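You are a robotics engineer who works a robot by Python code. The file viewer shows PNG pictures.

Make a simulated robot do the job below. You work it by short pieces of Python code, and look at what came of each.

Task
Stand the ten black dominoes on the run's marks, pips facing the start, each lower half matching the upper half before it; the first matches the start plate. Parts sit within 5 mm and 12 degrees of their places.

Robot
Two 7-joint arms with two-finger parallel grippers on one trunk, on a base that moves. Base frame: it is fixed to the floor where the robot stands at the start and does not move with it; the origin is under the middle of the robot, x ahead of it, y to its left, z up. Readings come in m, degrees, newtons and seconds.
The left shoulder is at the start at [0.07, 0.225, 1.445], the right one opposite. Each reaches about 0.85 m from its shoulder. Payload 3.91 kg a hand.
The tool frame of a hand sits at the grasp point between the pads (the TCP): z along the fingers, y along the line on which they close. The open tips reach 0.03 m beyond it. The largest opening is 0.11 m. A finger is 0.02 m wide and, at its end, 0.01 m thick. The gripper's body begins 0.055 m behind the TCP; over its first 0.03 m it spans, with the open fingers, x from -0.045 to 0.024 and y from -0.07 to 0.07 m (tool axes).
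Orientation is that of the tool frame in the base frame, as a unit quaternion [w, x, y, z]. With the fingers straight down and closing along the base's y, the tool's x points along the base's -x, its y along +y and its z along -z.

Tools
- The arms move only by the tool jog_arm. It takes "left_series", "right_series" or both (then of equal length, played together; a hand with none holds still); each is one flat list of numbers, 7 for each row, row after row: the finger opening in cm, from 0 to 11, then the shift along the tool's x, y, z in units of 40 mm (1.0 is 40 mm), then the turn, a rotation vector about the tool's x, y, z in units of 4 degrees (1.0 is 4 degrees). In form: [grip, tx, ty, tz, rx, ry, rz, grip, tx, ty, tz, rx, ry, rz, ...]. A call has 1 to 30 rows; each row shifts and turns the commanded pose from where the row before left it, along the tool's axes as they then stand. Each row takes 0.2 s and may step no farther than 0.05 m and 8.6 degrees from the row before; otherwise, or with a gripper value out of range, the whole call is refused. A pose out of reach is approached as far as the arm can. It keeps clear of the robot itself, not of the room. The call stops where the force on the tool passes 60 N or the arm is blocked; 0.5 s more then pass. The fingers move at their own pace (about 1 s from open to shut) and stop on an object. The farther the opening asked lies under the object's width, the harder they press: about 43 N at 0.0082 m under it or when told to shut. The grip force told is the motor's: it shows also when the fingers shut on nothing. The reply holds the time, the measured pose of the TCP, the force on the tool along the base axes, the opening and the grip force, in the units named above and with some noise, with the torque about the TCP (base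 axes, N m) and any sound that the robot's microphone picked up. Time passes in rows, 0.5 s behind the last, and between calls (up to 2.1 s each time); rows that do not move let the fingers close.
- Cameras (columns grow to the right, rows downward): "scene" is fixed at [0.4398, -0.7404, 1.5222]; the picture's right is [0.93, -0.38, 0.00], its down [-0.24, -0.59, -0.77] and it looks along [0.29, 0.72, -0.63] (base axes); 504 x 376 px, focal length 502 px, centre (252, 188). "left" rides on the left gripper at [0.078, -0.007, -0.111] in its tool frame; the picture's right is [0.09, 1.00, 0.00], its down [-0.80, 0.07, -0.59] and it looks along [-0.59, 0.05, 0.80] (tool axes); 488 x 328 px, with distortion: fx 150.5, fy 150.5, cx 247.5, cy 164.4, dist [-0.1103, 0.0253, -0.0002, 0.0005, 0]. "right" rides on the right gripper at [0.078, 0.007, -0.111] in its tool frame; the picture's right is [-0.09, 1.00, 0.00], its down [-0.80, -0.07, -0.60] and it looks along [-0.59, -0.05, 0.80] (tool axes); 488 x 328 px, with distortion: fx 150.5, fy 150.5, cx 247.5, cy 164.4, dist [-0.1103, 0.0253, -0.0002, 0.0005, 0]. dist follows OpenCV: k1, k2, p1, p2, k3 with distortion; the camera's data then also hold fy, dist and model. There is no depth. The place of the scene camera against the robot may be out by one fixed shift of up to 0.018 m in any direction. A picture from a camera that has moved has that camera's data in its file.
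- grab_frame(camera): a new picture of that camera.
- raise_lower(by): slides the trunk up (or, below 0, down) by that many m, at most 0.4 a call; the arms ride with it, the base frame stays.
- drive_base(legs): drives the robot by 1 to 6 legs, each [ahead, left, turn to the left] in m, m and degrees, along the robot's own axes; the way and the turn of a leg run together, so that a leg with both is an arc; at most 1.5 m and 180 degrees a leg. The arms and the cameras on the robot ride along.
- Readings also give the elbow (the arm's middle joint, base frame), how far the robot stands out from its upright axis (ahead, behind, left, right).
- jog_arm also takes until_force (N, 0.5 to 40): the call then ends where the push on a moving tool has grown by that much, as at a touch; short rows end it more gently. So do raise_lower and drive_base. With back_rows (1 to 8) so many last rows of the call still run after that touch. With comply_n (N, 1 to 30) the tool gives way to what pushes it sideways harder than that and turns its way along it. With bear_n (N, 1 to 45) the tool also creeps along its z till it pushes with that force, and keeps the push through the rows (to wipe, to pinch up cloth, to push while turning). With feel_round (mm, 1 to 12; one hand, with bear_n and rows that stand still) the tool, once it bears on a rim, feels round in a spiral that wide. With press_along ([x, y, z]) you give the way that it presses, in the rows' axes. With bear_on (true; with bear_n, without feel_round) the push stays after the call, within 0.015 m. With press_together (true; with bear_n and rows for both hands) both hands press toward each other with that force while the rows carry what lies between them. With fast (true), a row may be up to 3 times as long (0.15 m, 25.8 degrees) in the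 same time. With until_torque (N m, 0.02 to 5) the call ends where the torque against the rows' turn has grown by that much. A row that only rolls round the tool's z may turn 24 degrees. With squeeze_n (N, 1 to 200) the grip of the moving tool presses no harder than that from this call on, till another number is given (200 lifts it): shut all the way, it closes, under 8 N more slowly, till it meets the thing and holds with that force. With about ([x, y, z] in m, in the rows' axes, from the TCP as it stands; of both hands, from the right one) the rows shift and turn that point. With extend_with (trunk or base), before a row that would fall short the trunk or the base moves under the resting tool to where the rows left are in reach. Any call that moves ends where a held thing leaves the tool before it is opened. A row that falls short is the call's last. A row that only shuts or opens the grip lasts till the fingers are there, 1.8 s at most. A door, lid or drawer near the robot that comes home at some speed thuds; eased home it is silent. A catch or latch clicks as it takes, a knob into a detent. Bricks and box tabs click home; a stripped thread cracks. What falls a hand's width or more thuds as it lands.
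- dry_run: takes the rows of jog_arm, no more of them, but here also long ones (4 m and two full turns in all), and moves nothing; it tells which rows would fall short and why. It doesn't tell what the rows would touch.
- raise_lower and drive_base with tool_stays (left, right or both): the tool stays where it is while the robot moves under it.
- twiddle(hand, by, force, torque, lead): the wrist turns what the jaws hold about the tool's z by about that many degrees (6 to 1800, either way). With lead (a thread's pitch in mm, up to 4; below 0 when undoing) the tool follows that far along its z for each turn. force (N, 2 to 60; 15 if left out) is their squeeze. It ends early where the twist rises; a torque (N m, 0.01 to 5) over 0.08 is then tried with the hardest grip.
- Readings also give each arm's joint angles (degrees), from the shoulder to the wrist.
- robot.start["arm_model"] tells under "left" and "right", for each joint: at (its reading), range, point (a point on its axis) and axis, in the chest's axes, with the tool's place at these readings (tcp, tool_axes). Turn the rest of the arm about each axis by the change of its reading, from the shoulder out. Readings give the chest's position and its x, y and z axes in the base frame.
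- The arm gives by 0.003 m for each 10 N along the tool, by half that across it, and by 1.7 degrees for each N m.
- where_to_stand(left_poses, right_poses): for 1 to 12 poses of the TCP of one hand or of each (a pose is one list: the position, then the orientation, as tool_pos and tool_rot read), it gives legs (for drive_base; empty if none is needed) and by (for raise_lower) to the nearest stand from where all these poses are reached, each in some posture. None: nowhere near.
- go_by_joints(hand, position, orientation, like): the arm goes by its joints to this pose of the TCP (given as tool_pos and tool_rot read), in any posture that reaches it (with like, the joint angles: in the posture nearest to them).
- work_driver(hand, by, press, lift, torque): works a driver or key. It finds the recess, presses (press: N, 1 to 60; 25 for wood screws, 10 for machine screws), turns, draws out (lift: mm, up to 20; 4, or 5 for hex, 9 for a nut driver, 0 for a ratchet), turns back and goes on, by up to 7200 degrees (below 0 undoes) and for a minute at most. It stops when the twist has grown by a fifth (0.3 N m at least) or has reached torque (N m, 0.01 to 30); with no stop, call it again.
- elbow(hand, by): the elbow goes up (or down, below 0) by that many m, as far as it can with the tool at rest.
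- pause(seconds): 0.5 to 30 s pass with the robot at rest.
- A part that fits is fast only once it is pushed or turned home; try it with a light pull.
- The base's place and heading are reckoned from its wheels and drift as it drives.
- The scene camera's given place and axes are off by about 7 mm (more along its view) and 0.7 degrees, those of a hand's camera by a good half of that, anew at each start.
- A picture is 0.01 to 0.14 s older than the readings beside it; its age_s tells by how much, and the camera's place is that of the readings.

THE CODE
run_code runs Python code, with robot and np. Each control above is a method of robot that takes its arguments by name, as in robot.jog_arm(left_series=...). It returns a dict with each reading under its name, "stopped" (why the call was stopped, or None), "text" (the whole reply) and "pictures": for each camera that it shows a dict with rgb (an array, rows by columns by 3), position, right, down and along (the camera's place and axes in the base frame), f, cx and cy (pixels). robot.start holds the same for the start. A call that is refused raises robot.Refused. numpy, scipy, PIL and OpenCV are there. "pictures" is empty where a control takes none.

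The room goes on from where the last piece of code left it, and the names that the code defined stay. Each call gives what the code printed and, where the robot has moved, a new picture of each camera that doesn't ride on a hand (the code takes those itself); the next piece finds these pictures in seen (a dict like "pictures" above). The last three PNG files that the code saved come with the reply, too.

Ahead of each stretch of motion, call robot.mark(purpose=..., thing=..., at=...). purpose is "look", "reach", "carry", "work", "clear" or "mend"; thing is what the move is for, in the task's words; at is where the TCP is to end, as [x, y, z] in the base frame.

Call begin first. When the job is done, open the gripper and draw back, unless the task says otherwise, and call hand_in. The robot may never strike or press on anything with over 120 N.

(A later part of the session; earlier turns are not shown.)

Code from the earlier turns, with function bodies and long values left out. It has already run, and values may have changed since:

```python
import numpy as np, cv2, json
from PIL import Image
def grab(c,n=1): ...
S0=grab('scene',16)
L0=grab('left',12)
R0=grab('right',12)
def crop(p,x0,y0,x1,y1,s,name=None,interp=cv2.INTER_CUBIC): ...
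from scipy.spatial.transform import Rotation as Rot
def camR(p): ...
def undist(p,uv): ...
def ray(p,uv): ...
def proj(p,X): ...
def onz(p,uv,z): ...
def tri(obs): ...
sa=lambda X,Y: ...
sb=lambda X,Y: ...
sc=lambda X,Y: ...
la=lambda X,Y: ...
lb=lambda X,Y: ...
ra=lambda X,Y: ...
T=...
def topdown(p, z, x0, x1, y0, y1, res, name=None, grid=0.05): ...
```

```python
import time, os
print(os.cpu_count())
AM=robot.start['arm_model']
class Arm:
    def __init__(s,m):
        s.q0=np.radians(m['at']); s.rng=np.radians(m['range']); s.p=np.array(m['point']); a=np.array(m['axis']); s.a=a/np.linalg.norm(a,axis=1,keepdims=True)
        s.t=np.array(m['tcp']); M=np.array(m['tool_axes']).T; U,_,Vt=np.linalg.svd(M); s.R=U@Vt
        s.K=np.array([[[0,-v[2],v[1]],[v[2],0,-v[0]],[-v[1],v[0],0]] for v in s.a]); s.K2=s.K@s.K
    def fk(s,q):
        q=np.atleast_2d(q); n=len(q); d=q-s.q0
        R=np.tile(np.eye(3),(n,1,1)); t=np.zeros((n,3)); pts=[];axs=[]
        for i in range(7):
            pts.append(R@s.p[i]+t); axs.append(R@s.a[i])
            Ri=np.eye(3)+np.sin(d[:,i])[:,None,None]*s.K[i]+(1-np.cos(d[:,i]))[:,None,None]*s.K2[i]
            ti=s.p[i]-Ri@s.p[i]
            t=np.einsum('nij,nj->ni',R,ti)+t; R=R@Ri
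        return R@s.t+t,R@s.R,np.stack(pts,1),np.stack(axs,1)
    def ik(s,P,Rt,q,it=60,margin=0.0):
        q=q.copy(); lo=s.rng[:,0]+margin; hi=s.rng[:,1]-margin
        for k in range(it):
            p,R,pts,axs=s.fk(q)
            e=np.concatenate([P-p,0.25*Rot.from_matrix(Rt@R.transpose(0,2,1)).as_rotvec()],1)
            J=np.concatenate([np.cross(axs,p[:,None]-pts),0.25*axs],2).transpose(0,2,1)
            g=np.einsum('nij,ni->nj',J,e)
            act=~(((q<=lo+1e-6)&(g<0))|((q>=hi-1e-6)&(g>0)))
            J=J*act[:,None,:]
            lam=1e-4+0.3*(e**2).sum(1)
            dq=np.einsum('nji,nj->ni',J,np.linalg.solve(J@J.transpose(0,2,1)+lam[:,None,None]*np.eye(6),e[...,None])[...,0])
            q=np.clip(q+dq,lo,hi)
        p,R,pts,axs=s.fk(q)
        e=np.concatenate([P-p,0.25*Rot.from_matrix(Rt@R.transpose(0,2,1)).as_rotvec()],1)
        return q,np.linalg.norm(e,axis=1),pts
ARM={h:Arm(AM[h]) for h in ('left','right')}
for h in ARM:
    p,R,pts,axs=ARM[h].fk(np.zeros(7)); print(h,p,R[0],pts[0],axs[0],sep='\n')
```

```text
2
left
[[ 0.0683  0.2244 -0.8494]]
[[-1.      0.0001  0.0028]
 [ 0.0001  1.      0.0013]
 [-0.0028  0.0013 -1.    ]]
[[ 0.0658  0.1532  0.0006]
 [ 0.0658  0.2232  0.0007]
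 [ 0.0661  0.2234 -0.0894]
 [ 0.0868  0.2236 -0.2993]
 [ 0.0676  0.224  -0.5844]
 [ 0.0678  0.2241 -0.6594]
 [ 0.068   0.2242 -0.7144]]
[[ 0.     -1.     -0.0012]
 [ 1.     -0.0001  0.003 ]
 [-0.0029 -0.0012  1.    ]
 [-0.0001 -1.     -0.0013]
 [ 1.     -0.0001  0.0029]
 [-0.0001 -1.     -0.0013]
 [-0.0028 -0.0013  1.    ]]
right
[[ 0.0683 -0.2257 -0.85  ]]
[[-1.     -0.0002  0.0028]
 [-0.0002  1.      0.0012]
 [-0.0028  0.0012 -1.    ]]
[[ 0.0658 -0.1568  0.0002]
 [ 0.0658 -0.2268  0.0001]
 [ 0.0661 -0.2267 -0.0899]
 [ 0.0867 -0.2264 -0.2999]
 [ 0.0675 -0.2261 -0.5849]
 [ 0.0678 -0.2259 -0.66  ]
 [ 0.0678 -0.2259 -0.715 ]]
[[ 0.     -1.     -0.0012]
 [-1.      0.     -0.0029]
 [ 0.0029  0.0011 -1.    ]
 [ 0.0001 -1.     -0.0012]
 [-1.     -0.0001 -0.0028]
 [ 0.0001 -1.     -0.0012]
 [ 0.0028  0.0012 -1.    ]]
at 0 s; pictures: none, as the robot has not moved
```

```python
# rough poses from the top-down map: centre, heading of u (lower half -> upper half) in degrees
ZT=0.805; ZB=0.8175
DOM={ # name:(x,y,u_deg,double)
 '35':(0.572,0.045,-21,False),'55':(0.975,-0.250,10,True),'51':(0.597,0.297,4,False),'11':(0.489,0.242,-53,True),
 '16':(0.897,-0.203,-69,False),'62':(0.626,-0.014,2,False),'22':(0.681,0.135,-112,True),'20':(0.685,0.057,12,False),
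 '04':(0.484,0.336,-85,False),'44':(0.630,0.227,-89,True)}
ORDER=['35','55','51','11','16','62','22','20','04','44']
# marks: x,y,z, run direction
MK=[(0.639,-0.121,ZB,12),(0.669,-0.120,ZB,-8),(0.697,-0.130,ZB,-33),(0.719,-0.151,ZB,-56),(0.731,-0.179,ZB,-78),
    (0.7373,-0.2085,0.8255,-78),(0.7434,-0.2375,0.8325,-78),(0.750,-0.267,0.8395,-78),(0.7566,-0.2968,0.8325,-78),(0.763,-0.3256,0.8255,-78)]
Z=np.array([0,0,1.])
def hv(deg): return np.array([np.cos(np.radians(deg)),np.sin(np.radians(deg)),0])
def toolR(u,n,a,s):
    a=np.radians(a); z=-n*np.cos(a)-u*np.sin(a); x=s*(n*np.sin(a)-u*np.cos(a)); return np.array([x,np.cross(z,x),z]).T
def pick_pose(name,flip,a,s):
    x,y,ud,_=DOM[name]; u=hv(ud+180*flip); R=toolR(u,Z,a,s)
    tip=np.array([x,y,ZT+0.008])+u*0.008
    return tip-0.03*R[:,2],R
def place_pose(i,a,s):
    x,y,z,d=MK[i]; R=toolR(Z,-hv(d),a,s)
    tip=np.array([x,y,z+0.032])-hv(d)*0.004
    return tip-0.03*R[:,2],R
rng=np.random.default_rng(0)
def Rz(d): return Rot.from_euler('z',d,degrees=True).as_matrix()
def feas(h,poses,base,margin=8,n=10):
    # base: x,y,heading,chest z
    A=ARM[h]; Rb=Rz(base[2]); c=np.array([base[0],base[1],base[3]])
    Pp=np.repeat(np.array([(p-c)@Rb for p,R in poses]),n,0); Rr=np.repeat(np.array([Rb.T@R for p,R in poses]),n,0)
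    lo=np.radians([-30,0,-100,30,-60,-90,-150]); hi=np.radians([110,100,100,120,60,90,150])
    q=rng.uniform(lo,hi,(len(Pp),7))
    q,e,pts=A.ik(Pp,Rr,q,it=40,margin=np.radians(margin))
    return q.reshape(-1,n,7),e.reshape(-1,n),pts.reshape(-1,n,7,3)
def table(base,tilts=(30,45),margin=8):
    keys=[];poses=[]
    for i,nm in enumerate(ORDER):
        for a in tilts:
            for s in (1,-1):
                keys.append((i,'place',0,a,s)); poses.append(place_pose(i,a,s))
                for f in ([0,1] if DOM[nm][3] else [0]):
                    keys.append((i,'pick',f,a,s)); poses.append(pick_pose(nm,f,a,s))
    out={}
    for h in ARM:
        q,e,pts=feas(h,poses,base,margin)
        for k,ee in zip(keys,e): out[(h,)+k]=ee.min()
    return out
def summary(base,tilts=(30,45),margin=8):
    o=table(base,tilts,margin); res=[]
    for i,nm in enumerate(ORDER):
        ok=[]
        for h in ARM:
            for a in tilts:
                for s in (1,-1):
                    for f in ([0,1] if DOM[nm][3] else [0]):
                        if o[(h,i,'place',0,a,s)]<1e-3 and o[(h,i,'pick',f,a,s)]<1e-3: ok.append(f"{h[0]}{a}{'+' if s>0 else '-'}{'f' if f else ''}")
        res.append(ok)
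    return res,o
t0=time.time()
for base in [(0.2,-0.05,12,1.3),(0.22,-0.1,0,1.3),(0.2,-0.05,12,1.2)]:
    res,o=summary(base); print(base,time.time()-t0)
    for nm,r in zip(ORDER,res): print('  ',nm,r)
```

```text
(0.2, -0.05, 12, 1.3) 1.3379852771759033
   35 ['r30+', 'r30-', 'r45+', 'r45-']
   55 ['r30+f', 'r30-f', 'r45+f', 'r45-f']
   51 ['l30-']
   11 ['l30+', 'l30+f', 'l30-', 'l30-f', 'l45+f', 'l45-f', 'r45+', 'r45-']
   16 []
   62 []
   22 ['l30+', 'l30+f', 'l30-', 'l30-f', 'l45+', 'l45+f', 'l45-', 'l45-f']
   20 []
   04 []
   44 ['r45+', 'r45-']
(0.22, -0.1, 0, 1.3) 2.649200677871704
   35 ['l30+', 'l30-']
   55 ['r30+f', 'r30-f', 'r45+f', 'r45-f']
   51 ['l30+', 'l30-']
   11 ['l30+', 'l30+f', 'l30-', 'l30-f', 'l45+f', 'l45-f']
   16 []
   62 ['l30-']
   22 ['l30+', 'l30+f', 'l30-', 'l30-f', 'l45+', 'l45+f', 'l45-', 'l45-f']
   20 ['l30+', 'l30-']
   04 ['l30+', 'l30-', 'l45+', 'l45-']
   44 ['l30+', 'l30+f', 'l30-', 'l30-f', 'l45+f', 'l45-f']
(0.2, -0.05, 12, 1.2) 3.6391477584838867
   35 ['l30+', 'r30+', 'r30-', 'r45-']
   55 ['r30+f', 'r30-f', 'r45+f', 'r45-f']
   51 ['l30-']
   11 ['l30+', 'l30+f', 'l30-', 'l30-f', 'l45+f', 'l45-f']
   16 []
   62 []
   22 ['l30+', 'l30+f', 'l30-', 'l30-f', 'l45+f', 'l45-f']
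   20 []
   04 []
   44 []
at 0 s; pictures: none, as the robot has not moved
```

```python
import shutil
print(shutil.which('gcc'),shutil.which('cc'))
try:
    import numba; print('numba')
except Exception as e: print(e)
TH=12.3; tn=hv(TH); tl=hv(TH+90); EDGE=0.441
def stand(d,l,hd,cz):
    p=tn*(EDGE-d)+tl*l; return (p[0],p[1],hd,cz)
t0=time.time(); RES={}
for l in (-0.25,-0.18,-0.11,-0.04):
  for hd in (-15,0,15):
    for cz in (1.22,1.34):
        b=stand(0.21,l,hd,cz)
        res,o=summary(b,tilts=(28,40,55),margin=6); RES[(l,hd,cz)]=(res,o)
        print(l,hd,cz,np.round(b[:2],3),[len(r) for r in res],'16:',res[4],round(time.time()-t0))
```

```text
None None
No module named 'numba'
-0.25 -15 1.22 [ 0.279 -0.195] [3, 10, 4, 9, 2, 3, 8, 4, 5, 9] 16: ['l28+', 'l28-'] 2
-0.25 -15 1.34 [ 0.279 -0.195] [6, 6, 6, 12, 0, 3, 11, 4, 6, 12] 16: [] 3
-0.25 0 1.22 [ 0.279 -0.195] [4, 12, 3, 7, 0, 4, 10, 4, 6, 9] 16: [] 5
-0.25 0 1.34 [ 0.279 -0.195] [3, 6, 6, 10, 0, 3, 12, 2, 6, 12] 16: [] 6
-0.25 15 1.22 [ 0.279 -0.195] [10, 4, 1, 8, 0, 4, 12, 2, 6, 11] 16: [] 8
-0.25 15 1.34 [ 0.279 -0.195] [9, 6, 4, 10, 0, 2, 12, 4, 6, 13] 16: [] 9
-0.18 -15 1.22 [ 0.264 -0.127] [4, 12, 5, 8, 0, 6, 9, 4, 6, 8] 16: [] 11
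-0.18 -15 1.34 [ 0.264 -0.127] [5, 2, 4, 10, 0, 3, 14, 4, 6, 12] 16: [] 12
-0.18 0 1.22 [ 0.264 -0.127] [9, 6, 4, 6, 0, 3, 9, 4, 6, 8] 16: [] 13
-0.18 0 1.34 [ 0.264 -0.127] [3, 6, 4, 9, 0, 4, 14, 4, 6, 12] 16: [] 14
-0.18 15 1.22 [ 0.264 -0.127] [9, 5, 4, 10, 2, 2, 12, 2, 5, 6] 16: ['r55+', 'r55-'] 15
-0.18 15 1.34 [ 0.264 -0.127] [8, 6, 3, 12, 0, 4, 13, 2, 6, 10] 16: [] 16
-0.11 -15 1.22 [ 0.249 -0.058] [2, 8, 3, 6, 0, 5, 8, 3, 2, 6] 16: [] 17
-0.11 -15 1.34 [ 0.249 -0.058] [3, 0, 4, 9, 0, 4, 14, 3, 6, 10] 16: [] 18
-0.11 0 1.22 [ 0.249 -0.058] [9, 6, 4, 11, 0, 4, 9, 4, 5, 9] 16: [] 19
-0.11 0 1.34 [ 0.249 -0.058] [7, 6, 4, 10, 0, 3, 14, 3, 6, 12] 16: [] 20
-0.11 15 1.22 [ 0.249 -0.058] [5, 6, 2, 11, 0, 2, 10, 2, 2, 4] 16: [] 21
-0.11 15 1.34 [ 0.249 -0.058] [8, 6, 4, 12, 0, 2, 10, 2, 2, 4] 16: [] 22
-0.04 -15 1.22 [0.234 0.01 ] [2, 4, 4, 10, 0, 4, 10, 3, 2, 12] 16: [] 24
-0.04 -15 1.34 [0.234 0.01 ] [4, 0, 4, 10, 0, 4, 16, 5, 4, 11] 16: [] 25
-0.04 0 1.22 [0.234 0.01 ] [9, 6, 4, 11, 0, 2, 9, 1, 4, 8] 16: [] 26
-0.04 0 1.34 [0.234 0.01 ] [8, 6, 4, 15, 0, 1, 16, 4, 6, 6] 16: [] 27
-0.04 15 1.22 [0.234 0.01 ] [2, 6, 2, 11, 0, 0, 3, 0, 0, 0] 16: [] 28
-0.04 15 1.34 [0.234 0.01 ] [6, 6, 4, 14, 0, 0, 4, 1, 6, 6] 16: [] 29
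at 0 s; pictures: none, as the robot has not moved
```

```python
def quatR(q): return Rot.from_quat([q[1],q[2],q[3],q[0]]).as_matrix()
def Rquat(R):
    q=Rot.from_matrix(R).as_quat(); return [float(q[3]),float(q[0]),float(q[1]),float(q[2])]
def overlay(p,box,s,segs,name,gamma=1.0,pts=None):
    x0,y0,x1,y1=box
    a=crop(p,x0,y0,x1,y1,s).astype(float); a=(255*(a/255)**gamma).astype(np.uint8).copy()
    for sg,col in segs:
        sg=np.array(sg); dense=np.concatenate([np.linspace(sg[i],sg[i+1],6) for i in range(len(sg)-1)])
        uv=(proj(p,dense)-[x0,y0])*s-0.5
        cv2.polylines(a,[np.round(uv*16).astype(np.int32)],False,col,1,cv2.LINE_AA,4)
    if pts is not None:
        for q in (proj(p,np.array(pts))-[x0,y0])*s-0.5: cv2.circle(a,(int(round(q[0])),int(round(q[1]))),2,(255,0,0),-1)
    if name: Image.fromarray(a).save(name)
    return a
def finger_segs(P,R,op):
    sg=[]
    for sy in (1,-1):
        y=sy*op/2
        sg.append(([P+R@np.array(v) for v in [(-.01,y,-.03),(-.01,y,.03),(.01,y,.03),(.01,y,-.03)]],(0,255,0)))
        y=sy*(op/2+0.01)
        sg.append(([P+R@np.array(v) for v in [(-.01,y,0),(-.01,y,.03),(.01,y,.03),(.01,y,0)]],(255,255,0)))
    return sg
st=robot.start
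PR,RR=np.array(st['right_tool_pos']),quatR(st['right_tool_rot']); PL,RL=np.array(st['left_tool_pos']),quatR(st['left_tool_rot'])
overlay(S0,(0,0,110,260),5,finger_segs(PR,RR,.11)+finger_segs(PL,RL,.11),'a.png',0.6)
overlay(L0,(110,110,380,220),5,finger_segs(PL,RL,.11),'b.png',0.6)
overlay(R0,(110,110,380,220),5,finger_segs(PR,RR,.11),'c.png',0.6);
```

```text
at 0 s; pictures: a.png, b.png, c.png
```

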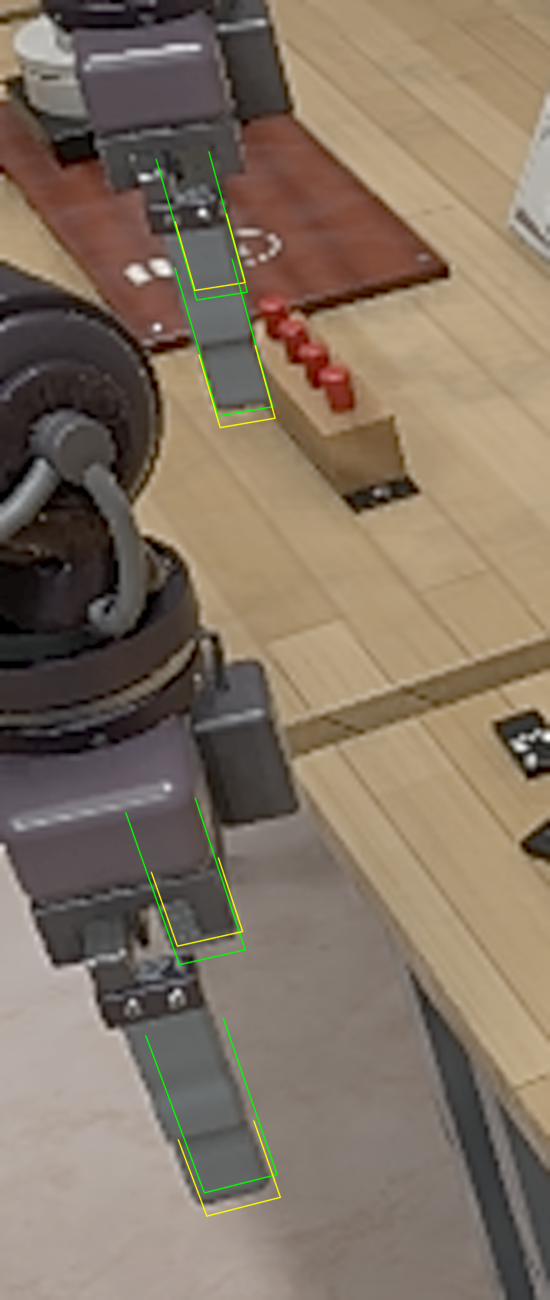

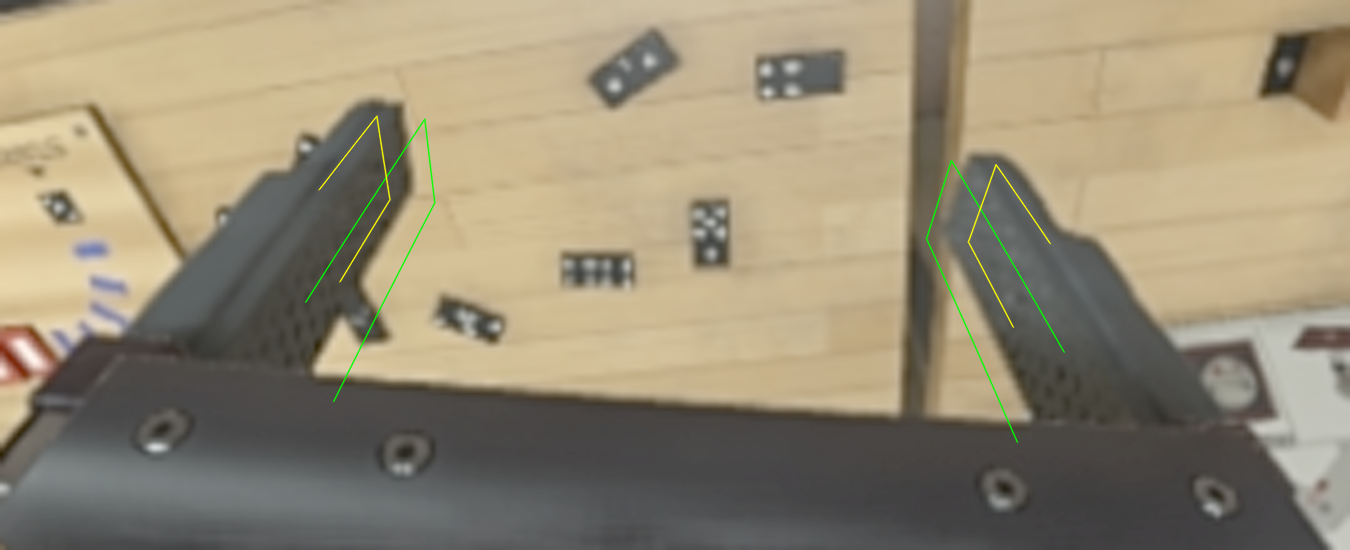

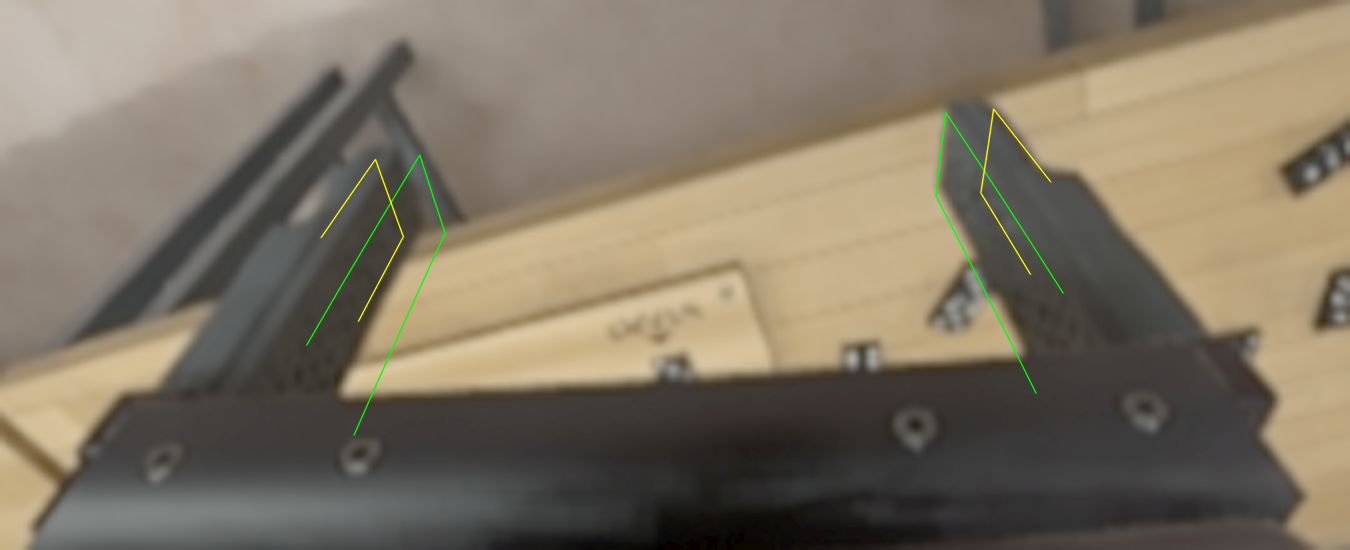

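```python
def rx(a):
    c,s=np.cos(a),np.sin(a); o=np.zeros(np.shape(a)+(3,3)); o[...,0,0]=1;o[...,1,1]=c;o[...,2,2]=c;o[...,1,2]=-s;o[...,2,1]=s; return o
def ry(a):
    c,s=np.cos(a),np.sin(a); o=np.zeros(np.shape(a)+(3,3)); o[...,1,1]=1;o[...,0,0]=c;o[...,2,2]=c;o[...,0,2]=s;o[...,2,0]=-s; return o
def rz(a):
    c,s=np.cos(a),np.sin(a); o=np.zeros(np.shape(a)+(3,3)); o[...,2,2]=1;o[...,0,0]=c;o[...,1,1]=c;o[...,0,1]=-s;o[...,1,0]=s; return o
DG=np.diag([-1.,1,-1]); RNG=np.radians(AM['left']['range'])
def SH(h): return np.array([0.0658,0.2232 if h=='left' else -0.2268,0.0004])
def fk(h,q):
    g=1 if h=='left' else -1; q=np.asarray(q)
    R=ry(-q[...,0])@rx(g*q[...,1])@rz(q[...,2]); E=SH(h)+R@np.array([0.02,0,-0.3])
    R=R@ry(-q[...,3]); W5=E+R@np.array([-0.02,0,-0.285]); R=R@rx(g*q[...,4]); W6=W5+R@np.array([0,0,-0.075])
    R=R@ry(-q[...,5])@rz(q[...,6]); return W6+R@np.array([0,0,-0.19]),R@DG,E,W5,W6
for h in ARM: print(fk(h,ARM[h].q0)[0],ARM[h].t)
Q7=np.radians(np.arange(-171,172,3.)); Q6=np.radians(np.arange(-115,116,5.))
L1=np.hypot(.02,.3);L2=np.hypot(.02,.285);OFF=np.arctan(.02/.3)+np.arctan(.02/.285)
def _res(v,q6):
    # v: shoulder minus W6 in link-6 frame
    c,s=np.cos(q6),np.sin(q6)
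    x=c*v[...,0]-s*v[...,2]; z=s*v[...,0]+c*v[...,2]-0.075; y=v[...,1]+0*x
    d2=x*x+y*y+z*z; cb=(d2-L1**2-L2**2)/(2*L1*L2); q4=np.arccos(np.clip(cb,-1,1))+OFF
    sx=0.02+(-0.02*np.cos(q4)+0.3*np.sin(q4)); sz=0.285+(0.02*np.sin(q4)+0.3*np.cos(q4))
    return x-sx,q4,y,z,sz,cb
def ikall(h,P,R):
    g=1 if h=='left' else -1
    R7=R@DG; W6=P-R7@np.array([0,0,-0.19]); R6=R7@rz(-Q7)
    v=np.einsum('nji,j->ni',R6,SH(h)-W6)
    f=_res(v[:,None,:],Q6[None,:])[0]
    i,j=np.nonzero(f[:,:-1]*f[:,1:]<0)
    if len(i)==0: return np.zeros((0,7))
    a,b=Q6[j],Q6[j+1]; fa,fb=f[i,j],f[i,j+1]; vv=v[i]
    for k in range(4):
        m=a-fa*(b-a)/(fb-fa); fm=_res(vv,m)[0]; l=fa*fm<0
        b=np.where(l,m,b);fb=np.where(l,fm,fb);a=np.where(l,a,m);fa=np.where(l,fa,fm)
    fm,q4,y,z,sz,cb=_res(vv,m)
    q5=g*np.arctan2(y*np.sign(sz),z*np.sign(sz))
    R3=R6[i]@ry(m)@rx(-g*q5)@ry(q4)
    out=[]
    for br in (0,1):
        b2=np.arcsin(np.clip(-R3[:,1,2],-1,1))
        if br: b2=np.pi-b2; b2=(b2+np.pi)%(2*np.pi)-np.pi
        cb2=np.cos(b2); a1=np.arctan2(R3[:,0,2]/cb2,R3[:,2,2]/cb2); c3=np.arctan2(R3[:,1,0]/cb2,R3[:,1,1]/cb2)
        q=np.stack([-a1,g*b2,c3,q4,q5,m,Q7[i]],1)
        ok=(abs(cb)<1)&(abs(fm)<1e-3)&np.all((q>=RNG[:,0])&(q<=RNG[:,1]),1)
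        out.append(q[ok])
    return np.concatenate(out)
for h in ARM:
    p,R,*_=fk(h,ARM[h].q0); t0=time.time(); q=ikall(h,p,R); pp,RR_,*_=fk(h,q)
    print(h,len(q),abs(pp-p).max(),abs(RR_-R).max(),time.time()-t0, np.degrees(q[np.argmin(abs(q-ARM[h].q0).sum(1))]))
```

```text
[ 0.3998  0.2637 -0.3433] [ 0.4008  0.2642 -0.342 ]
[ 0.3562 -0.3253 -0.4078] [ 0.3555 -0.1031 -0.4018]
left 7 2.166468701658708e-07 6.583275591331983e-16 0.006659030914306641 [  85.3561   62.1005 -100.2588  113.6871  -77.5774   -7.7717  141.    ]
right 29 1.6542207448289048e-07 3.677613769070831e-16 0.0026140213012695312 [ -11.3089   -2.1457  -17.8354  117.419   -18.2197 -107.2779   30.    ]
at 0 s; pictures: none, as the robot has not moved
```

```python
def fk(h,q):
    g=1 if h=='left' else -1; q=np.asarray(q)
    R=ry(-q[...,0])@rx(g*q[...,1])@rz(g*q[...,2]); E=SH(h)+R@np.array([0.02,0,-0.3])
    R=R@ry(-q[...,3]); W5=E+R@np.array([-0.02,0,-0.285]); R=R@rx(g*q[...,4]); W6=W5+R@np.array([0,0,-0.075])
    R=R@ry(-q[...,5])@rz(q[...,6]); return W6+R@np.array([0,0,-0.19]),R@DG,E,W5,W6
def ikall(h,P,R,Q7=np.radians(np.arange(-171,172,1.5))):
    g=1 if h=='left' else -1
    R7=R@DG; W6=P-R7@np.array([0,0,-0.19])
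    if np.linalg.norm(W6-SH(h))>0.665: return np.zeros((0,7))
    R6=R7@rz(-Q7)
    v=np.einsum('nji,j->ni',R6,SH(h)-W6)
    f=_res(v[:,None,:],Q6[None,:])[0]
    i,j=np.nonzero(f[:,:-1]*f[:,1:]<0)
    if len(i)==0: return np.zeros((0,7))
    a,b=Q6[j],Q6[j+1]; fa,fb=f[i,j],f[i,j+1]; vv=v[i]
    for k in range(4):
        m=a-fa*(b-a)/(fb-fa+1e-15); fm=_res(vv,m)[0]; l=fa*fm<0
        b=np.where(l,m,b);fb=np.where(l,fm,fb);a=np.where(l,a,m);fa=np.where(l,fa,fm)
    fm,q4,y,z,sz,cb=_res(vv,m)
    q5=g*np.arctan2(y*np.sign(sz),z*np.sign(sz))
    R3=R6[i]@ry(m)@rx(-g*q5)@ry(q4)
    out=[]
    for br in (0,1):
        b2=np.arcsin(np.clip(-R3[:,1,2],-1,1))
        if br: b2=np.pi-b2; b2=(b2+np.pi)%(2*np.pi)-np.pi
        cb2=np.cos(b2); a1=np.arctan2(R3[:,0,2]/cb2,R3[:,2,2]/cb2); c3=np.arctan2(R3[:,1,0]/cb2,R3[:,1,1]/cb2)
        q=np.stack([-a1,g*b2,g*c3,q4,q5,m,Q7[i]],1)
        ok=(abs(cb)<1)&(abs(fm)<1e-3)&np.all((q>=RNG[:,0])&(q<=RNG[:,1]),1)
        out.append(q[ok])
    return np.concatenate(out)
for h in ARM:
    p,R,*_=fk(h,ARM[h].q0); print(p,ARM[h].t,abs(R-ARM[h].R).max())
def margin(h,q,cz):
    # joint margin in degrees, lowered by nearness to trunk/table and by a stretched elbow
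    if len(q)==0: return np.zeros(0)
    g=1 if h=='left' else -1
    m=np.degrees(np.minimum(q-RNG[:,0],RNG[:,1]-q)); m[:,3]=np.minimum(m[:,3],np.degrees(q[:,3])-20)
    m=m.min(1); p,R,E,W5,W6=fk(h,q)
    for X in (E,W5,W6,(E+W5)/2):
        d=np.hypot(np.maximum(abs(X[:,0]-0.02)-0.11,0),np.maximum(abs(X[:,1])-0.12,0))-0.06
        m=np.minimum(m,d*500+5)
    m=np.minimum(m,(E[:,2]+cz-(ZT+0.19))*400); m=np.minimum(m,(W5[:,2]+cz-(ZT+0.13))*600)
    return m
def tochest(base,P,R):
    Rb=Rz(base[2]); return (P-np.array([base[0],base[1],base[3]]))@Rb,Rb.T@R
def best(h,base,P,R):
    q=ikall(h,*tochest(base,P,R)); 
    if len(q)==0: return -99,None
    m=margin(h,q,base[3]); k=m.argmax(); return m[k],q[k]
OPT=[(35,1),(45,1),(55,1),(30,-1),(45,-1)]
def rate(base,idx=range(10),opts=OPT):
    out={}
    for i in idx:
        nm=ORDER[i]; L=[]
        for h in ARM:
            for a,s in opts:
                m1,q1=best(h,base,*place_pose(i,a,s))
                if m1<0: continue
                for f in ([0,1] if DOM[nm][3] else [0]):
                    m2,q2=best(h,base,*pick_pose(nm,f,a,s))
                    if m2>0: L.append((min(m1,m2),h,a,s,f,q2,q1))
        out[i]=sorted(L,key=lambda t:-t[0])
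    return out
t0=time.time(); RR2={}
for l in (-0.28,-0.2,-0.12,-0.04):
  for hd in (-20,0,20):
    for cz in (1.15,1.25,1.35):
        b=stand(0.21,l,hd,cz); o=rate(b); RR2[(l,hd,cz)]=o
        print(l,hd,cz,' '.join((f"{o[i][0][0]:3.0f}{o[i][0][1][0]}{o[i][0][2]*o[i][0][3]:+d}" if o[i] else '   --  ') for i in range(10)),round(time.time()-t0))
```

```text
[ 0.3998  0.2637 -0.3433] [ 0.4008  0.2642 -0.342 ] 0.002992154329486555
[ 0.3543 -0.1036 -0.4025] [ 0.3555 -0.1031 -0.4018] 0.8881169972340491
-0.28 -20 1.15    --      --      --     7l-30   1l-30  17l-30  17l+55  18l-30  14l-30  27l+55 1
-0.28 -20 1.25   6l+55   8r+55  15l-30  21l-30   8l-30  15l-30  30l-30  18l-30  25l-30  37l-30 1
-0.28 -20 1.35   7l+55  21l+55  24l-30  28l-30    --    23l-30  43l-30  22l-30  43l+45  45l-30 2
-0.28 0 1.15   2l+45   2l-30   4l-30  17l+55    --    13l-30  21l-30   9l-30  13l-30  38l-45 3
-0.28 0 1.25   7l+45  14r+45  20l-30  29l-30    --    15l-30  23l-30  13l-30  25l+35  27l-45 3
-0.28 0 1.35   8l-45  26r+55  18l-30  43l+45    --    19l-30  37l-30  16l-30  40l+35  41l-30 4
-0.28 20 1.15  12r+55   9r+55  14l-30  33l+55   7r+55  14l-30  18l-30   4l-30  18l-30  20l-30 5
-0.28 20 1.25  19r+55   9r+55  13l-30  41l-45   6r+55  13l-30  22l-30   1l-30  25l+45  26l-30 6
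-0.28 20 1.35   9r+45  22r+55  15l-30  46l-45    --    11l-30  37l+35  12l-30  28l-30  22l-30 7
-0.2 -20 1.15   2l+55   7r+45   1l+55   8l-30   1l-30  13l-30  26l+55  17l-30   4l+55  34l+55 7
-0.2 -20 1.25   8l+45  15r+45  17l-30  22l-30    --    19l-30  35l-30  14l-30  16l+35  44l-45 8
-0.2 -20 1.35  12l-45  12l-45  22l-30  36l-30    --    24l-30  44l-30  24l-30  33l+35  51l-45 9
-0.2 0 1.15   8r+45  13l+55  11l+45  24l+55    --    17l-30  19l-45  12l-30   6l+45  41l-45 9
-0.2 0 1.25   8l+45  18r-45  18l-30  34l+55    --    17l-30  27l-30  15l-30  19l+35  36l-45 10
-0.2 0 1.35   7l+45  28r-45  19l-30  46l-45    --    20l-30  35l-30  17l-30  32l+35  36l-30 11
-0.2 20 1.15   3r+55  12r+55   9l-30  29l+55   7r+55  13l-30  23l-30   5l-30  11l-30  20l-30 11
-0.2 20 1.25  13r+55  15r+55  12l-30  37l-45   7r+55  10l-30  26l-30    --    19l+35  16l-30 12
-0.2 20 1.35  14r+55  27r+55  11l-30  42l-45    --     6l-30  24l-30   9l-30  12l-30  10r+55 12
-0.12 -20 1.15   5l+55  12l+55  12l+55  16l+55    --    18l-30  33l-45  12l-30    --    32l+55 13
-0.12 -20 1.25   7l+55  12r-45  17l-45  24l+45    --    21l-30  37l-45  19l-30  12l+35  44l-45 14
-0.12 -20 1.35  14l+45    --    18l+35  38l+35    --    25l-30  47l-45  24l-30  29l-30  45l-45 14
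-0.12 0 1.15   7r+55  17r+55  13l+35  18l+55    --    19l-30  28l-45  15l-30   6r+55  32l-30 15
-0.12 0 1.25  15r-45  25r+45  15l+35  32l+55    --    19l-30  32l-45  16l-30  15l-30  29l-30 16
-0.12 0 1.35  13l+35  24r+55  18l-30  42l-45    --    18l-30  36l-30  15l-30  26l-30  18l-30 16
-0.12 20 1.15    --     3r+55   5l-30  19l+55   6r+55   5r+55  22l-30   0r+55   6l-30   4l-30 17
-0.12 20 1.25  10r-45  16r+45   7l+35  30l-45   1r+45   2r+55  18l-30    --     5l-30   4r+55 17
-0.12 20 1.35  13r+55  29r+55   9l-30  33l-30    --     4r+45   8r+55    --    13r+55  16r+55 18
-0.04 -20 1.15   6l+55  21r-45  18l+35  10l+55    --    20l-30  31l+35  16l-30   4r+55  30l+55 19
-0.04 -20 1.25   6l+45   5r+55  16l+35  19l+45    --    22l-30  41l-45  20l-30   9l+35  36l-45 19
-0.04 -20 1.35  13l+35    --    20l+35  35l+45    --    24l-30  48l-45  24l-30  23l+35  30l-30 20
-0.04 0 1.15   4r+55  12r+55   6l+35  12l-30    --    19l-30  29l-30  16l-30   5r+55  16l-30 20
-0.04 0 1.25  15r-30  22r+45  13l-30  23l+55    --    15l-30  31l-30  15l-30   9r+55  10l-30 21
-0.04 0 1.35  20r-30  14r+55  17l-30  35l-45    --     6r+35  22l-30  11l-30  18r+55  25r+55 22
-0.04 20 1.15    --      --     8l-30  15l-30    --     1r+55   6l-30    --     7r+55  11r+55 22
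-0.04 20 1.25  14r-30  12r-30   9l-30  20l+35    --     1r-45   4r+55    --     6r+55  10r+55 23
-0.04 20 1.35  26r-45  26r+55   7l-30  19r+55    --     8r+45  14r+55   7r+35  20r+55  23r+55 24
at 0 s; pictures: none, as the robot has not moved
```

```python
def fk(h,q):
    g=1 if h=='left' else -1; q=np.asarray(q)
    R=ry(-q[...,0])@rx(g*q[...,1])@rz(g*q[...,2]); E=SH(h)+R@np.array([0.02,0,-0.3])
    R=R@ry(-q[...,3]); W5=E+R@np.array([-0.02,0,-0.285]); R=R@rx(g*q[...,4]); W6=W5+R@np.array([0,0,-0.075])
    R=R@ry(-q[...,5])@rz(g*q[...,6]); return W6+R@np.array([0,0,-0.19]),R@DG,E,W5,W6
_ik0=ikall
def ikall(h,P,R,**k):
    q=_ik0(h,P,R,**k)
    if h=='right': q[:,6]*=-1
    return q
for h in ARM:
    p,R,*_=fk(h,ARM[h].q0); q=ikall(h,p,R); print(abs(R-ARM[h].R).max(),abs(fk(h,q)[1]-R).max())
def tf(X): X=np.atleast_2d(X); return np.stack([X@tn-EDGE,X@tl,X[:,2]],1)
print('feet (right cam)',tf(onz(R0,np.array([(933,238),(988,222),(570,360),(530,375)])/3,0.02)))
print('feet (left cam)',tf(onz(L0,np.array([(420,298),(378,305),(770,235),(825,225)])/3,0.02)))
print('foot scene',tf(onz(S0,np.array([(412,1030),(360,952)])/3,0.0)))
print('table corners',tf(onz(L0,np.array([(878,247),(550,300),(130,380)])/3,ZT)),tf(onz(R0,np.array([(325,570),(1355,270)])/3,ZT)))
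print('top of right picture at table height',onz(R0,[(200,0),(260,0),(320,0)],ZT))
print('base front',tri([(L0,(610/3,122/3)),(R0,(790/3,150/3))]))
P_,R_=pick_pose('55',1,30,1); 
for dx in (0,0.1,0.2):
    r=robot.where_to_stand(right_poses=[list(P_+tn*dx*0+np.array([0,0,dx]))+Rquat(R_)]); print(r['text'])
P_,R_=pick_pose('16',0,30,-1); r=robot.where_to_stand(left_poses=[list(P_)+Rquat(R_)]); print(r['text'])
P_,R_=pick_pose('55',0,40,1); r=robot.where_to_stand(right_poses=[list(P_)+Rquat(R_)]); print(r['text'])
```

```text
0.002992154329486555 8.697469827678717e-16
0.0028675278347020028 4.143278602153355e-16
feet (right cam) [[ 0.0525  0.2306  0.02  ]
 [ 0.0513  0.3579  0.02  ]
 [ 0.0648 -0.7023  0.02  ]
 [ 0.0658 -0.8279  0.02  ]]
feet (left cam) [[ 0.0647 -0.6912  0.02  ]
 [ 0.0599 -0.8205  0.02  ]
 [ 0.06    0.2314  0.02  ]
 [ 0.053   0.3617  0.02  ]]
foot scene [[0.0706 0.2381 0.    ]
 [0.0639 0.374  0.    ]]
table corners [[-0.0035  0.2874  0.805 ]
 [ 0.002   0.0048  0.805 ]
 [ 0.0049 -0.4748  0.805 ]] [[ 0.0195 -0.7487  0.805 ]
 [-0.0008  0.2819  0.805 ]]
top of right picture at table height [[ 0.1869 -0.1645  0.805 ]
 [ 0.197  -0.0633  0.805 ]
 [ 0.2046  0.0384  0.805 ]]
base front (array([ 0.2486, -0.0023,  0.1541]), [array([ 0. , -0.5]), array([-0. ,  0.5])])
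legs: [[0.3, 0.0, 0.0]]
by: -0.3
legs: [[0.3, 0.0, 0.0]]
by: -0.2
legs: [[0.3, 0.0, 0.0]]
by: -0.1
legs: [[0.525, -0.3, 0.0]]
by: -0.1
legs: [[0.525, -0.15, 0.0], [0.0, 0.0, 15.0]]
by: -0.3
at 0 s; pictures: scene
```

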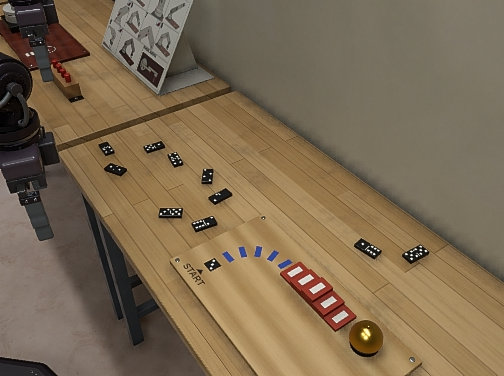

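```python
def rows_from(P,R,path):
    # path: list of (P,R,grip_cm)
    out=[]
    for P2,R2,g in path:
        out+= [float(g)]+list(R.T@(P2-P)/0.04)+list(np.degrees(Rot.from_matrix(R.T@R2).as_rotvec())/4)
        P,R=P2,R2
    return [float(v) for v in out]
path=[(np.array([0.33,-0.05,0.85]),RR,11)]+[(np.array([x,-0.03,0.8]),RR,11) for x in np.arange(0.3,0.0,-0.02)]
r=robot.dry_run(right_series=rows_from(PR,RR,path)); print(r['text']); print({k:v for k,v in r.items() if k not in('text','pictures')})
```

```text
right hand would fall short: row 15, 16 (row 15: the arm would meet the robot's body; short by 0.006 m and 0.0 degrees; no clear posture reaches the last pose from here; it does with the base 0.0 m ahead and 0.1 to the left; it does with the tool turned by [-11.0, 11.0, 0.0] degrees about the base axes; with extend_with the robot looks for a place from which the rows are in reach)
{'stopped': None, 'right hand would fall short': "row 15, 16 (row 15: the arm would meet the robot's body; short by 0.006 m and 0.0 degrees; no clear posture reaches the last pose from here; it does with the base 0.0 m ahead and 0.1 to the left; it does with the tool turned by [-11.0, 11.0, 0.0] degrees about the base axes; with extend_with the robot looks for a place from which the rows are in reach)"}
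at 0 s; pictures: scene
```

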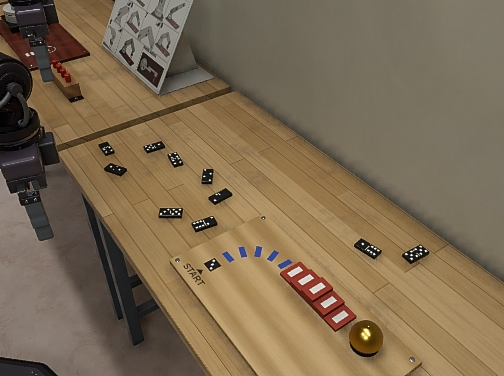

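```python
import re
for zz in (0.9,1.0,1.1):
    xs=np.arange(0.32,0.0,-0.02)
    path=[(np.array([x,-0.03,zz]),RR,11) for x in xs]
    r=robot.dry_run(right_series=rows_from(PR,RR,path)); m=re.search(r'row (\d+)',r['text']); print(zz,xs[int(m.group(1))-1] if m else None,r['text'][:150])
def margin(h,q,cz):
    if len(q)==0: return np.zeros(0)
    m=np.degrees(np.minimum(q-RNG[:,0],RNG[:,1]-q)); m[:,3]=np.minimum(m[:,3],np.degrees(q[:,3])-20)
    m=m.min(1); p,R,E,W5,W6=fk(h,q)
    for X in (E,W5,W6,(E+W5)/2):
        d=np.linalg.norm(np.maximum(abs(X-[0.0,0,0])-[0.12,0.13,0.2],0),axis=1)-0.06
        m=np.minimum(m,d*500+5)
    m=np.minimum(m,(E[:,2]+cz-(ZT+0.19))*400); m=np.minimum(m,(W5[:,2]+cz-(ZT+0.13))*600)
    return m
t0=time.time()
for d in (0.09,0.15):
 for l in (-0.36,-0.28,-0.2,-0.12):
  for hd in (-10,12,30):
    for cz in (1.25,1.35,1.44):
        b=stand(d,l,hd,cz); o=rate(b)
        print(d,l,hd,cz,' '.join((f"{o[i][0][0]:3.0f}{o[i][0][1][0]}{o[i][0][2]*o[i][0][3]:+d}" if o[i] else '   --  ') for i in range(10)))
```

```text
0.9 0.03999999999999976 right hand would fall short: row 15, 16 (row 15: the arm would meet the robot's body; short by 0.006 m and 0.0 degrees; no clear posture reaches the l
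1.0 0.03999999999999976 right hand would fall short: row 15, 16 (row 15: the arm would meet the robot's body; short by 0.006 m and 0.0 degrees; no clear posture reaches the l
1.1 0.32 right hand would fall short: row 1, 2, 3, 4, 5, 6, 7, 8, 9, 10, 11, 12, 13, 14, 15, 16 (row 1: joint 6 at its end (1 is at the shoulder); short by 0.0
0.09 -0.36 -10 1.25    --     9l+35  12l-30  14l-30   7l-30  13l+35  17l-30  17l-30  19l-30  21l-30
0.09 -0.36 -10 1.35  15l+45  22l+45  26l-30  33l-30  10l+35  23l-30  30l-30  22l-30  36l+35  34l+35
0.09 -0.36 -10 1.44  21l+35  31l+45  29l-30  45l+35   7l-30  31l-30  47l+35  31l-30  54l+35  53l+35
0.09 -0.36 12 1.25    --    10l+35  13l-30  19l-30   3l-30  16l-30  20l-30  13l-30  28l+55  23l+35
0.09 -0.36 12 1.35  13l+35  25l+35  24l-30  33l+45    --    19l-30  36l+35  17l-30  41l+45  40l+35
0.09 -0.36 12 1.44  20l-30  18r+55  25l-30  42l+35    --    22l-30  51l+35  21l-30  52l+35  47l+35
0.09 -0.36 30 1.25   5l-30   8l+35  15l-30  28l-30   5r+55  16l-30  23l+45  12l-30  32l+55  22l-30
0.09 -0.36 30 1.35  14r+55   8r+55  17l-30  37l-45   3r+55  16l-30  42l+35  13l-30  41l+35  36l+35
0.09 -0.36 30 1.44  17l-30  22r+55    --    39l+35   9r+55  16l-30  41l+35  17l-30  33l+35  28l+35
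0.09 -0.28 -10 1.25    --     1r+35  12l-30  13l-30    --    16l-30  20l-30  13l+35  16l+45  28l+55
0.09 -0.28 -10 1.35  12l+35  26l+45  22l-30  31l-30  12l-30  24l-30  34l-30  24l-30  35l+45  41l-45
0.09 -0.28 -10 1.44  21l+35  24l+35  30l+35  37l-30    --    30l-30  43l+35  30l-30  52l+45  48l+35
0.09 -0.28 12 1.25   1r-30   6l-30  15l-30  20l-30   0r+55  18l-30  24l-30  17l-30  20l+55  26l-45
0.09 -0.28 12 1.35  13l+35  14r+55  20l-30  33l+55    --    20l-30  33l-30  20l-30  37l+45  39l-45
0.09 -0.28 12 1.44  16l-30  26r+55  25l-30  39l+45   8r-45  22l-30  43l+35  21l-30  40l+35  34l+35
0.09 -0.28 30 1.25   5l-30    --    13l-45  29l-30  12r+55  18l-30  24l-30  14l-30  24l+45  27l-30
0.09 -0.28 30 1.35  15r+55   9r+55  14l+35  40l-45   8r+55  16l-30  34l-30  13l-30  29l-30  24l-30
0.09 -0.28 30 1.44  19r+45  21r+55  20l-30  34l-45   9r+55  15l-30  30l+35  14l-30  20l+35  14l+35
0.09 -0.2 -10 1.25   5r-30   4r+35  13l+35  16l-30   1l-30  22l-30  26l-30  19l-30  14l+55  38l-45
0.09 -0.2 -10 1.35  12l+55  26r+55  20l-30  33l+35    --    25l-30  38l-45  25l-30  29l+45  48l-45
0.09 -0.2 -10 1.44  18l+45  24r+45  28l+35  37l+35    --    28l-30  40l-45  30l-30  46l+35  40l-30
0.09 -0.2 12 1.25   1r-30    --    13l+55  25l+55   9r+55  22l-30  29l-30  19l-30  14l+45  32l-30
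0.09 -0.2 12 1.35  20r+35  18r+55  16l-30  38l-45   6r+55  21l-30  34l-30  20l-30  30l+35  29l-30
0.09 -0.2 12 1.44  18r-30  27r+55  21l-30  39l+55   4r-30  21l-30  35l+35  20l-30  26l+35  19l+35
0.09 -0.2 30 1.25   7l+35    --    10l-30  30l-45   9r+55  11l-30  28l-30  14l-30  17l+35  15l-30
0.09 -0.2 30 1.35  18r+55  14r+55  13l-30  41l-45   7r+55   8r+55  26l-30   7l-30  16l-30  12r+55
0.09 -0.2 30 1.44  18r-30  24r+55  22l-30  34l-45   5r+45   9r+55  17l+35   7l-30   4l+35  22r+55
0.09 -0.12 -10 1.25   8r+35   9r+35  16l-45  19l+45    --    25l-30  35l-45  23l-30   9l+45  30l-45
0.09 -0.12 -10 1.35  15r-30  27r+35  21l+35  34l-45    --    26l-30  48l-45  27l-30  25l+35  33l-45
0.09 -0.12 -10 1.44  16l+45  22r+45  27l+35  37l-45    --    28l-30  43l-45  28l-30  34l+35  26l-30
0.09 -0.12 12 1.25   0l+35    --    10l+35  24l+55   7r+55  20l-30  31l-30  21l-30   9l+35  19l-30
0.09 -0.12 12 1.35  16r+35  22r+55  18l-30  36l-45   6r+55  16l-30  31l-30  20l-30  19l-30  15r+55
0.09 -0.12 12 1.44  23r-45  30r+45  21l-30  37l-45   4r+35  10r+45  22l+35  13l-30   7l+35  28r+55
0.09 -0.12 30 1.25   1l-30    --    12l-30  21l-45   3r+55   2r-45  17l-30   3l-30   6l-30   9r+55
0.09 -0.12 30 1.35  15r+35  17r+55  14l-30  32l-30   6r+55   7r+55  12l-30   4r+45  17r+55  21r+55
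0.09 -0.12 30 1.44  23r-45  24r+55  21l-30  25l-30   9r+45  19r+55  21r+55  12r+45  18r+55  27r+55
0.15 -0.36 -10 1.25   1l-45  11l-30  13l-30  18l-30   2l-45  12l+55  24l-30  19l-30  26l-30  29l-30
0.15 -0.36 -10 1.35  17l+35  27l+35  22l-30  38l-30  17l-30  22l-30  36l+45  22l-30  43l+35  39l-30
0.15 -0.36 -10 1.44  24l+35  30l+35  20l-30  43l-30    --    28l-30  52l+35  28l-30  60l+35  52l+35
0.15 -0.36 12 1.25   8l+35  15l-30  17l-30  27l-30    --    14l-30  24l+45  12l-30  30l+45  22l-30
0.15 -0.36 12 1.35  12l+35  20l+45  16l-30  37l-45   2r+55  18l-30  43l+35  15l-30  47l+45  39l+35
0.15 -0.36 12 1.44  19l-30  18r+55    --    40l+35    --    20l-30  52l+35  20l-30  47l+35  42l+35
0.15 -0.36 30 1.25  10l-30   6l+55  12l-30  35l-45   5r+55  13l-30  25l+45   6l-30  36l+45  21l-30
0.15 -0.36 30 1.35  14r-45  13r+55   8l-30  40l-45   4r+55  13l-30  42l+35  10l-30  34l+35  29l-30
0.15 -0.36 30 1.44  20l-30  28r+55    --    38l+35  11r-45  17l-30  32l+45    --    24l+35  18l+35
0.15 -0.28 -10 1.25    --     9r+35  14l-30  17l-30   6l-30  17l-30  27l-30  14l-30  20l+45  35l-30
0.15 -0.28 -10 1.35  16l+35  29l+35  21l-30  31l+35    --    22l-30  39l-30  22l-30  38l+45  46l-45
0.15 -0.28 -10 1.44  22l+35   3l+35  26l-30  40l-30    --    28l-30  47l+35  28l-30  55l+45  47l+35
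0.15 -0.28 12 1.25   8l+35  12l+55  19l-30  27l-30   0r+55  17l-30  25l-30  15l-30  23l+45  27l-30
0.15 -0.28 12 1.35  12l+35  19r+55  21l-30  40l-45   0r+55  18l-30  35l-30  16l-30  40l+45  37l-30
0.15 -0.28 12 1.44  18l-30  27r+55  22l-30  40l-45    --    19l-30  44l+35  20l-30  35l+35  28l+35
0.15 -0.28 30 1.25  10l+35   1r+55  12l+35  37l-45   9r+55  14l-30  22l-30   8l-30  23l-45  24l-30
0.15 -0.28 30 1.35  22r+55  15r+55  13l-30  43l-45   7r+55   9l-30  31l+35  10l-30  22l-30  17l-30
0.15 -0.28 30 1.44  19l-30  28r+55    --    36l-45   6r+45  10l-30  21l+35    --    10l+35   3r+45
0.15 -0.2 -10 1.25   8l+55  16r+55  15l-30  20l-30    --    21l-30  30l-45  17l-30  13l+55  45l-45
0.15 -0.2 -10 1.35  16l+35  29r+55  22l-30  33l-30    --    24l-30  41l-45  23l-30  30l+35  48l-45
0.15 -0.2 -10 1.44  18l+35    --    28l-30  42l+35    --    27l-30  40l-30  27l-30  47l+35  39l-30
0.15 -0.2 12 1.25   8r+35  11r+55  14l+45  33l+55   9r+55  20l-30  28l-30  16l-30  17l+45  31l-30
0.15 -0.2 12 1.35  20r-45  24r+55  17l+35  46l-45    --    18l-30  32l-30  17l-30  30l-30  25l-30
0.15 -0.2 12 1.44  16l-30  29r-45  22l-30  42l-45    --    15l-30  31l+35  17l-30  19l+35  11l+35
0.15 -0.2 30 1.25   9l-30   8r+55   7l-30  37l-45   7r+55   6r+55  26l-30   1l-30  15l-30   9l-30
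0.15 -0.2 30 1.35  21r+35  20r+55  10l-30  37l-30   8r+55   7r+55  19l-30   4l-30   8l-30  10r+55
0.15 -0.2 30 1.44  19r-30  31r+55    --    31l-30   3r+35   7r+45  14r+55   0r-30    --    22r+55
0.15 -0.12 -10 1.25  13r-30  23r+45  18l-45  25l+45    --    22l-30  37l-45  20l-30  10l+45  38l-45
0.15 -0.12 -10 1.35  14l+45  29r+55  19l-30  36l-45    --    24l-30  44l-45  24l-30  24l-30  36l-30
0.15 -0.12 -10 1.44  19l+35    --    27l-30  43l-45    --    26l-30  42l-30  26l-30  32l+35  24l+35
0.15 -0.12 12 1.25   7l+35  13r+45  12l-30  28l+55   7r+55  16l-30  31l-30  17l-30  13l-30  16l-30
0.15 -0.12 12 1.35  16r-45  28r+55  16l-30  39l-45    --    11l-30  27l-30  14l-30  15l-30  15r+55
0.15 -0.12 12 1.44  24r-30  30r+45  21l-30  35l-30    --     8r+35  19r+55   8l-30    --    24r+55
0.15 -0.12 30 1.25   4r-45   5r+55  10l-30  26l-45   5r+55   3r+55  11l-30    --     5r+55   7r+55
0.15 -0.12 30 1.35  15r+35  20r+55   8l-30  28l-30   3r+45   7r+55   9r+55   2r+45  15r+55  19r+55
0.15 -0.12 30 1.44  25r-45  32r+55   9l-30  23r+55   4r+35  12r+45  20r+55   8r+35  19r+55  30r+55
at 0 s; pictures: scene
```

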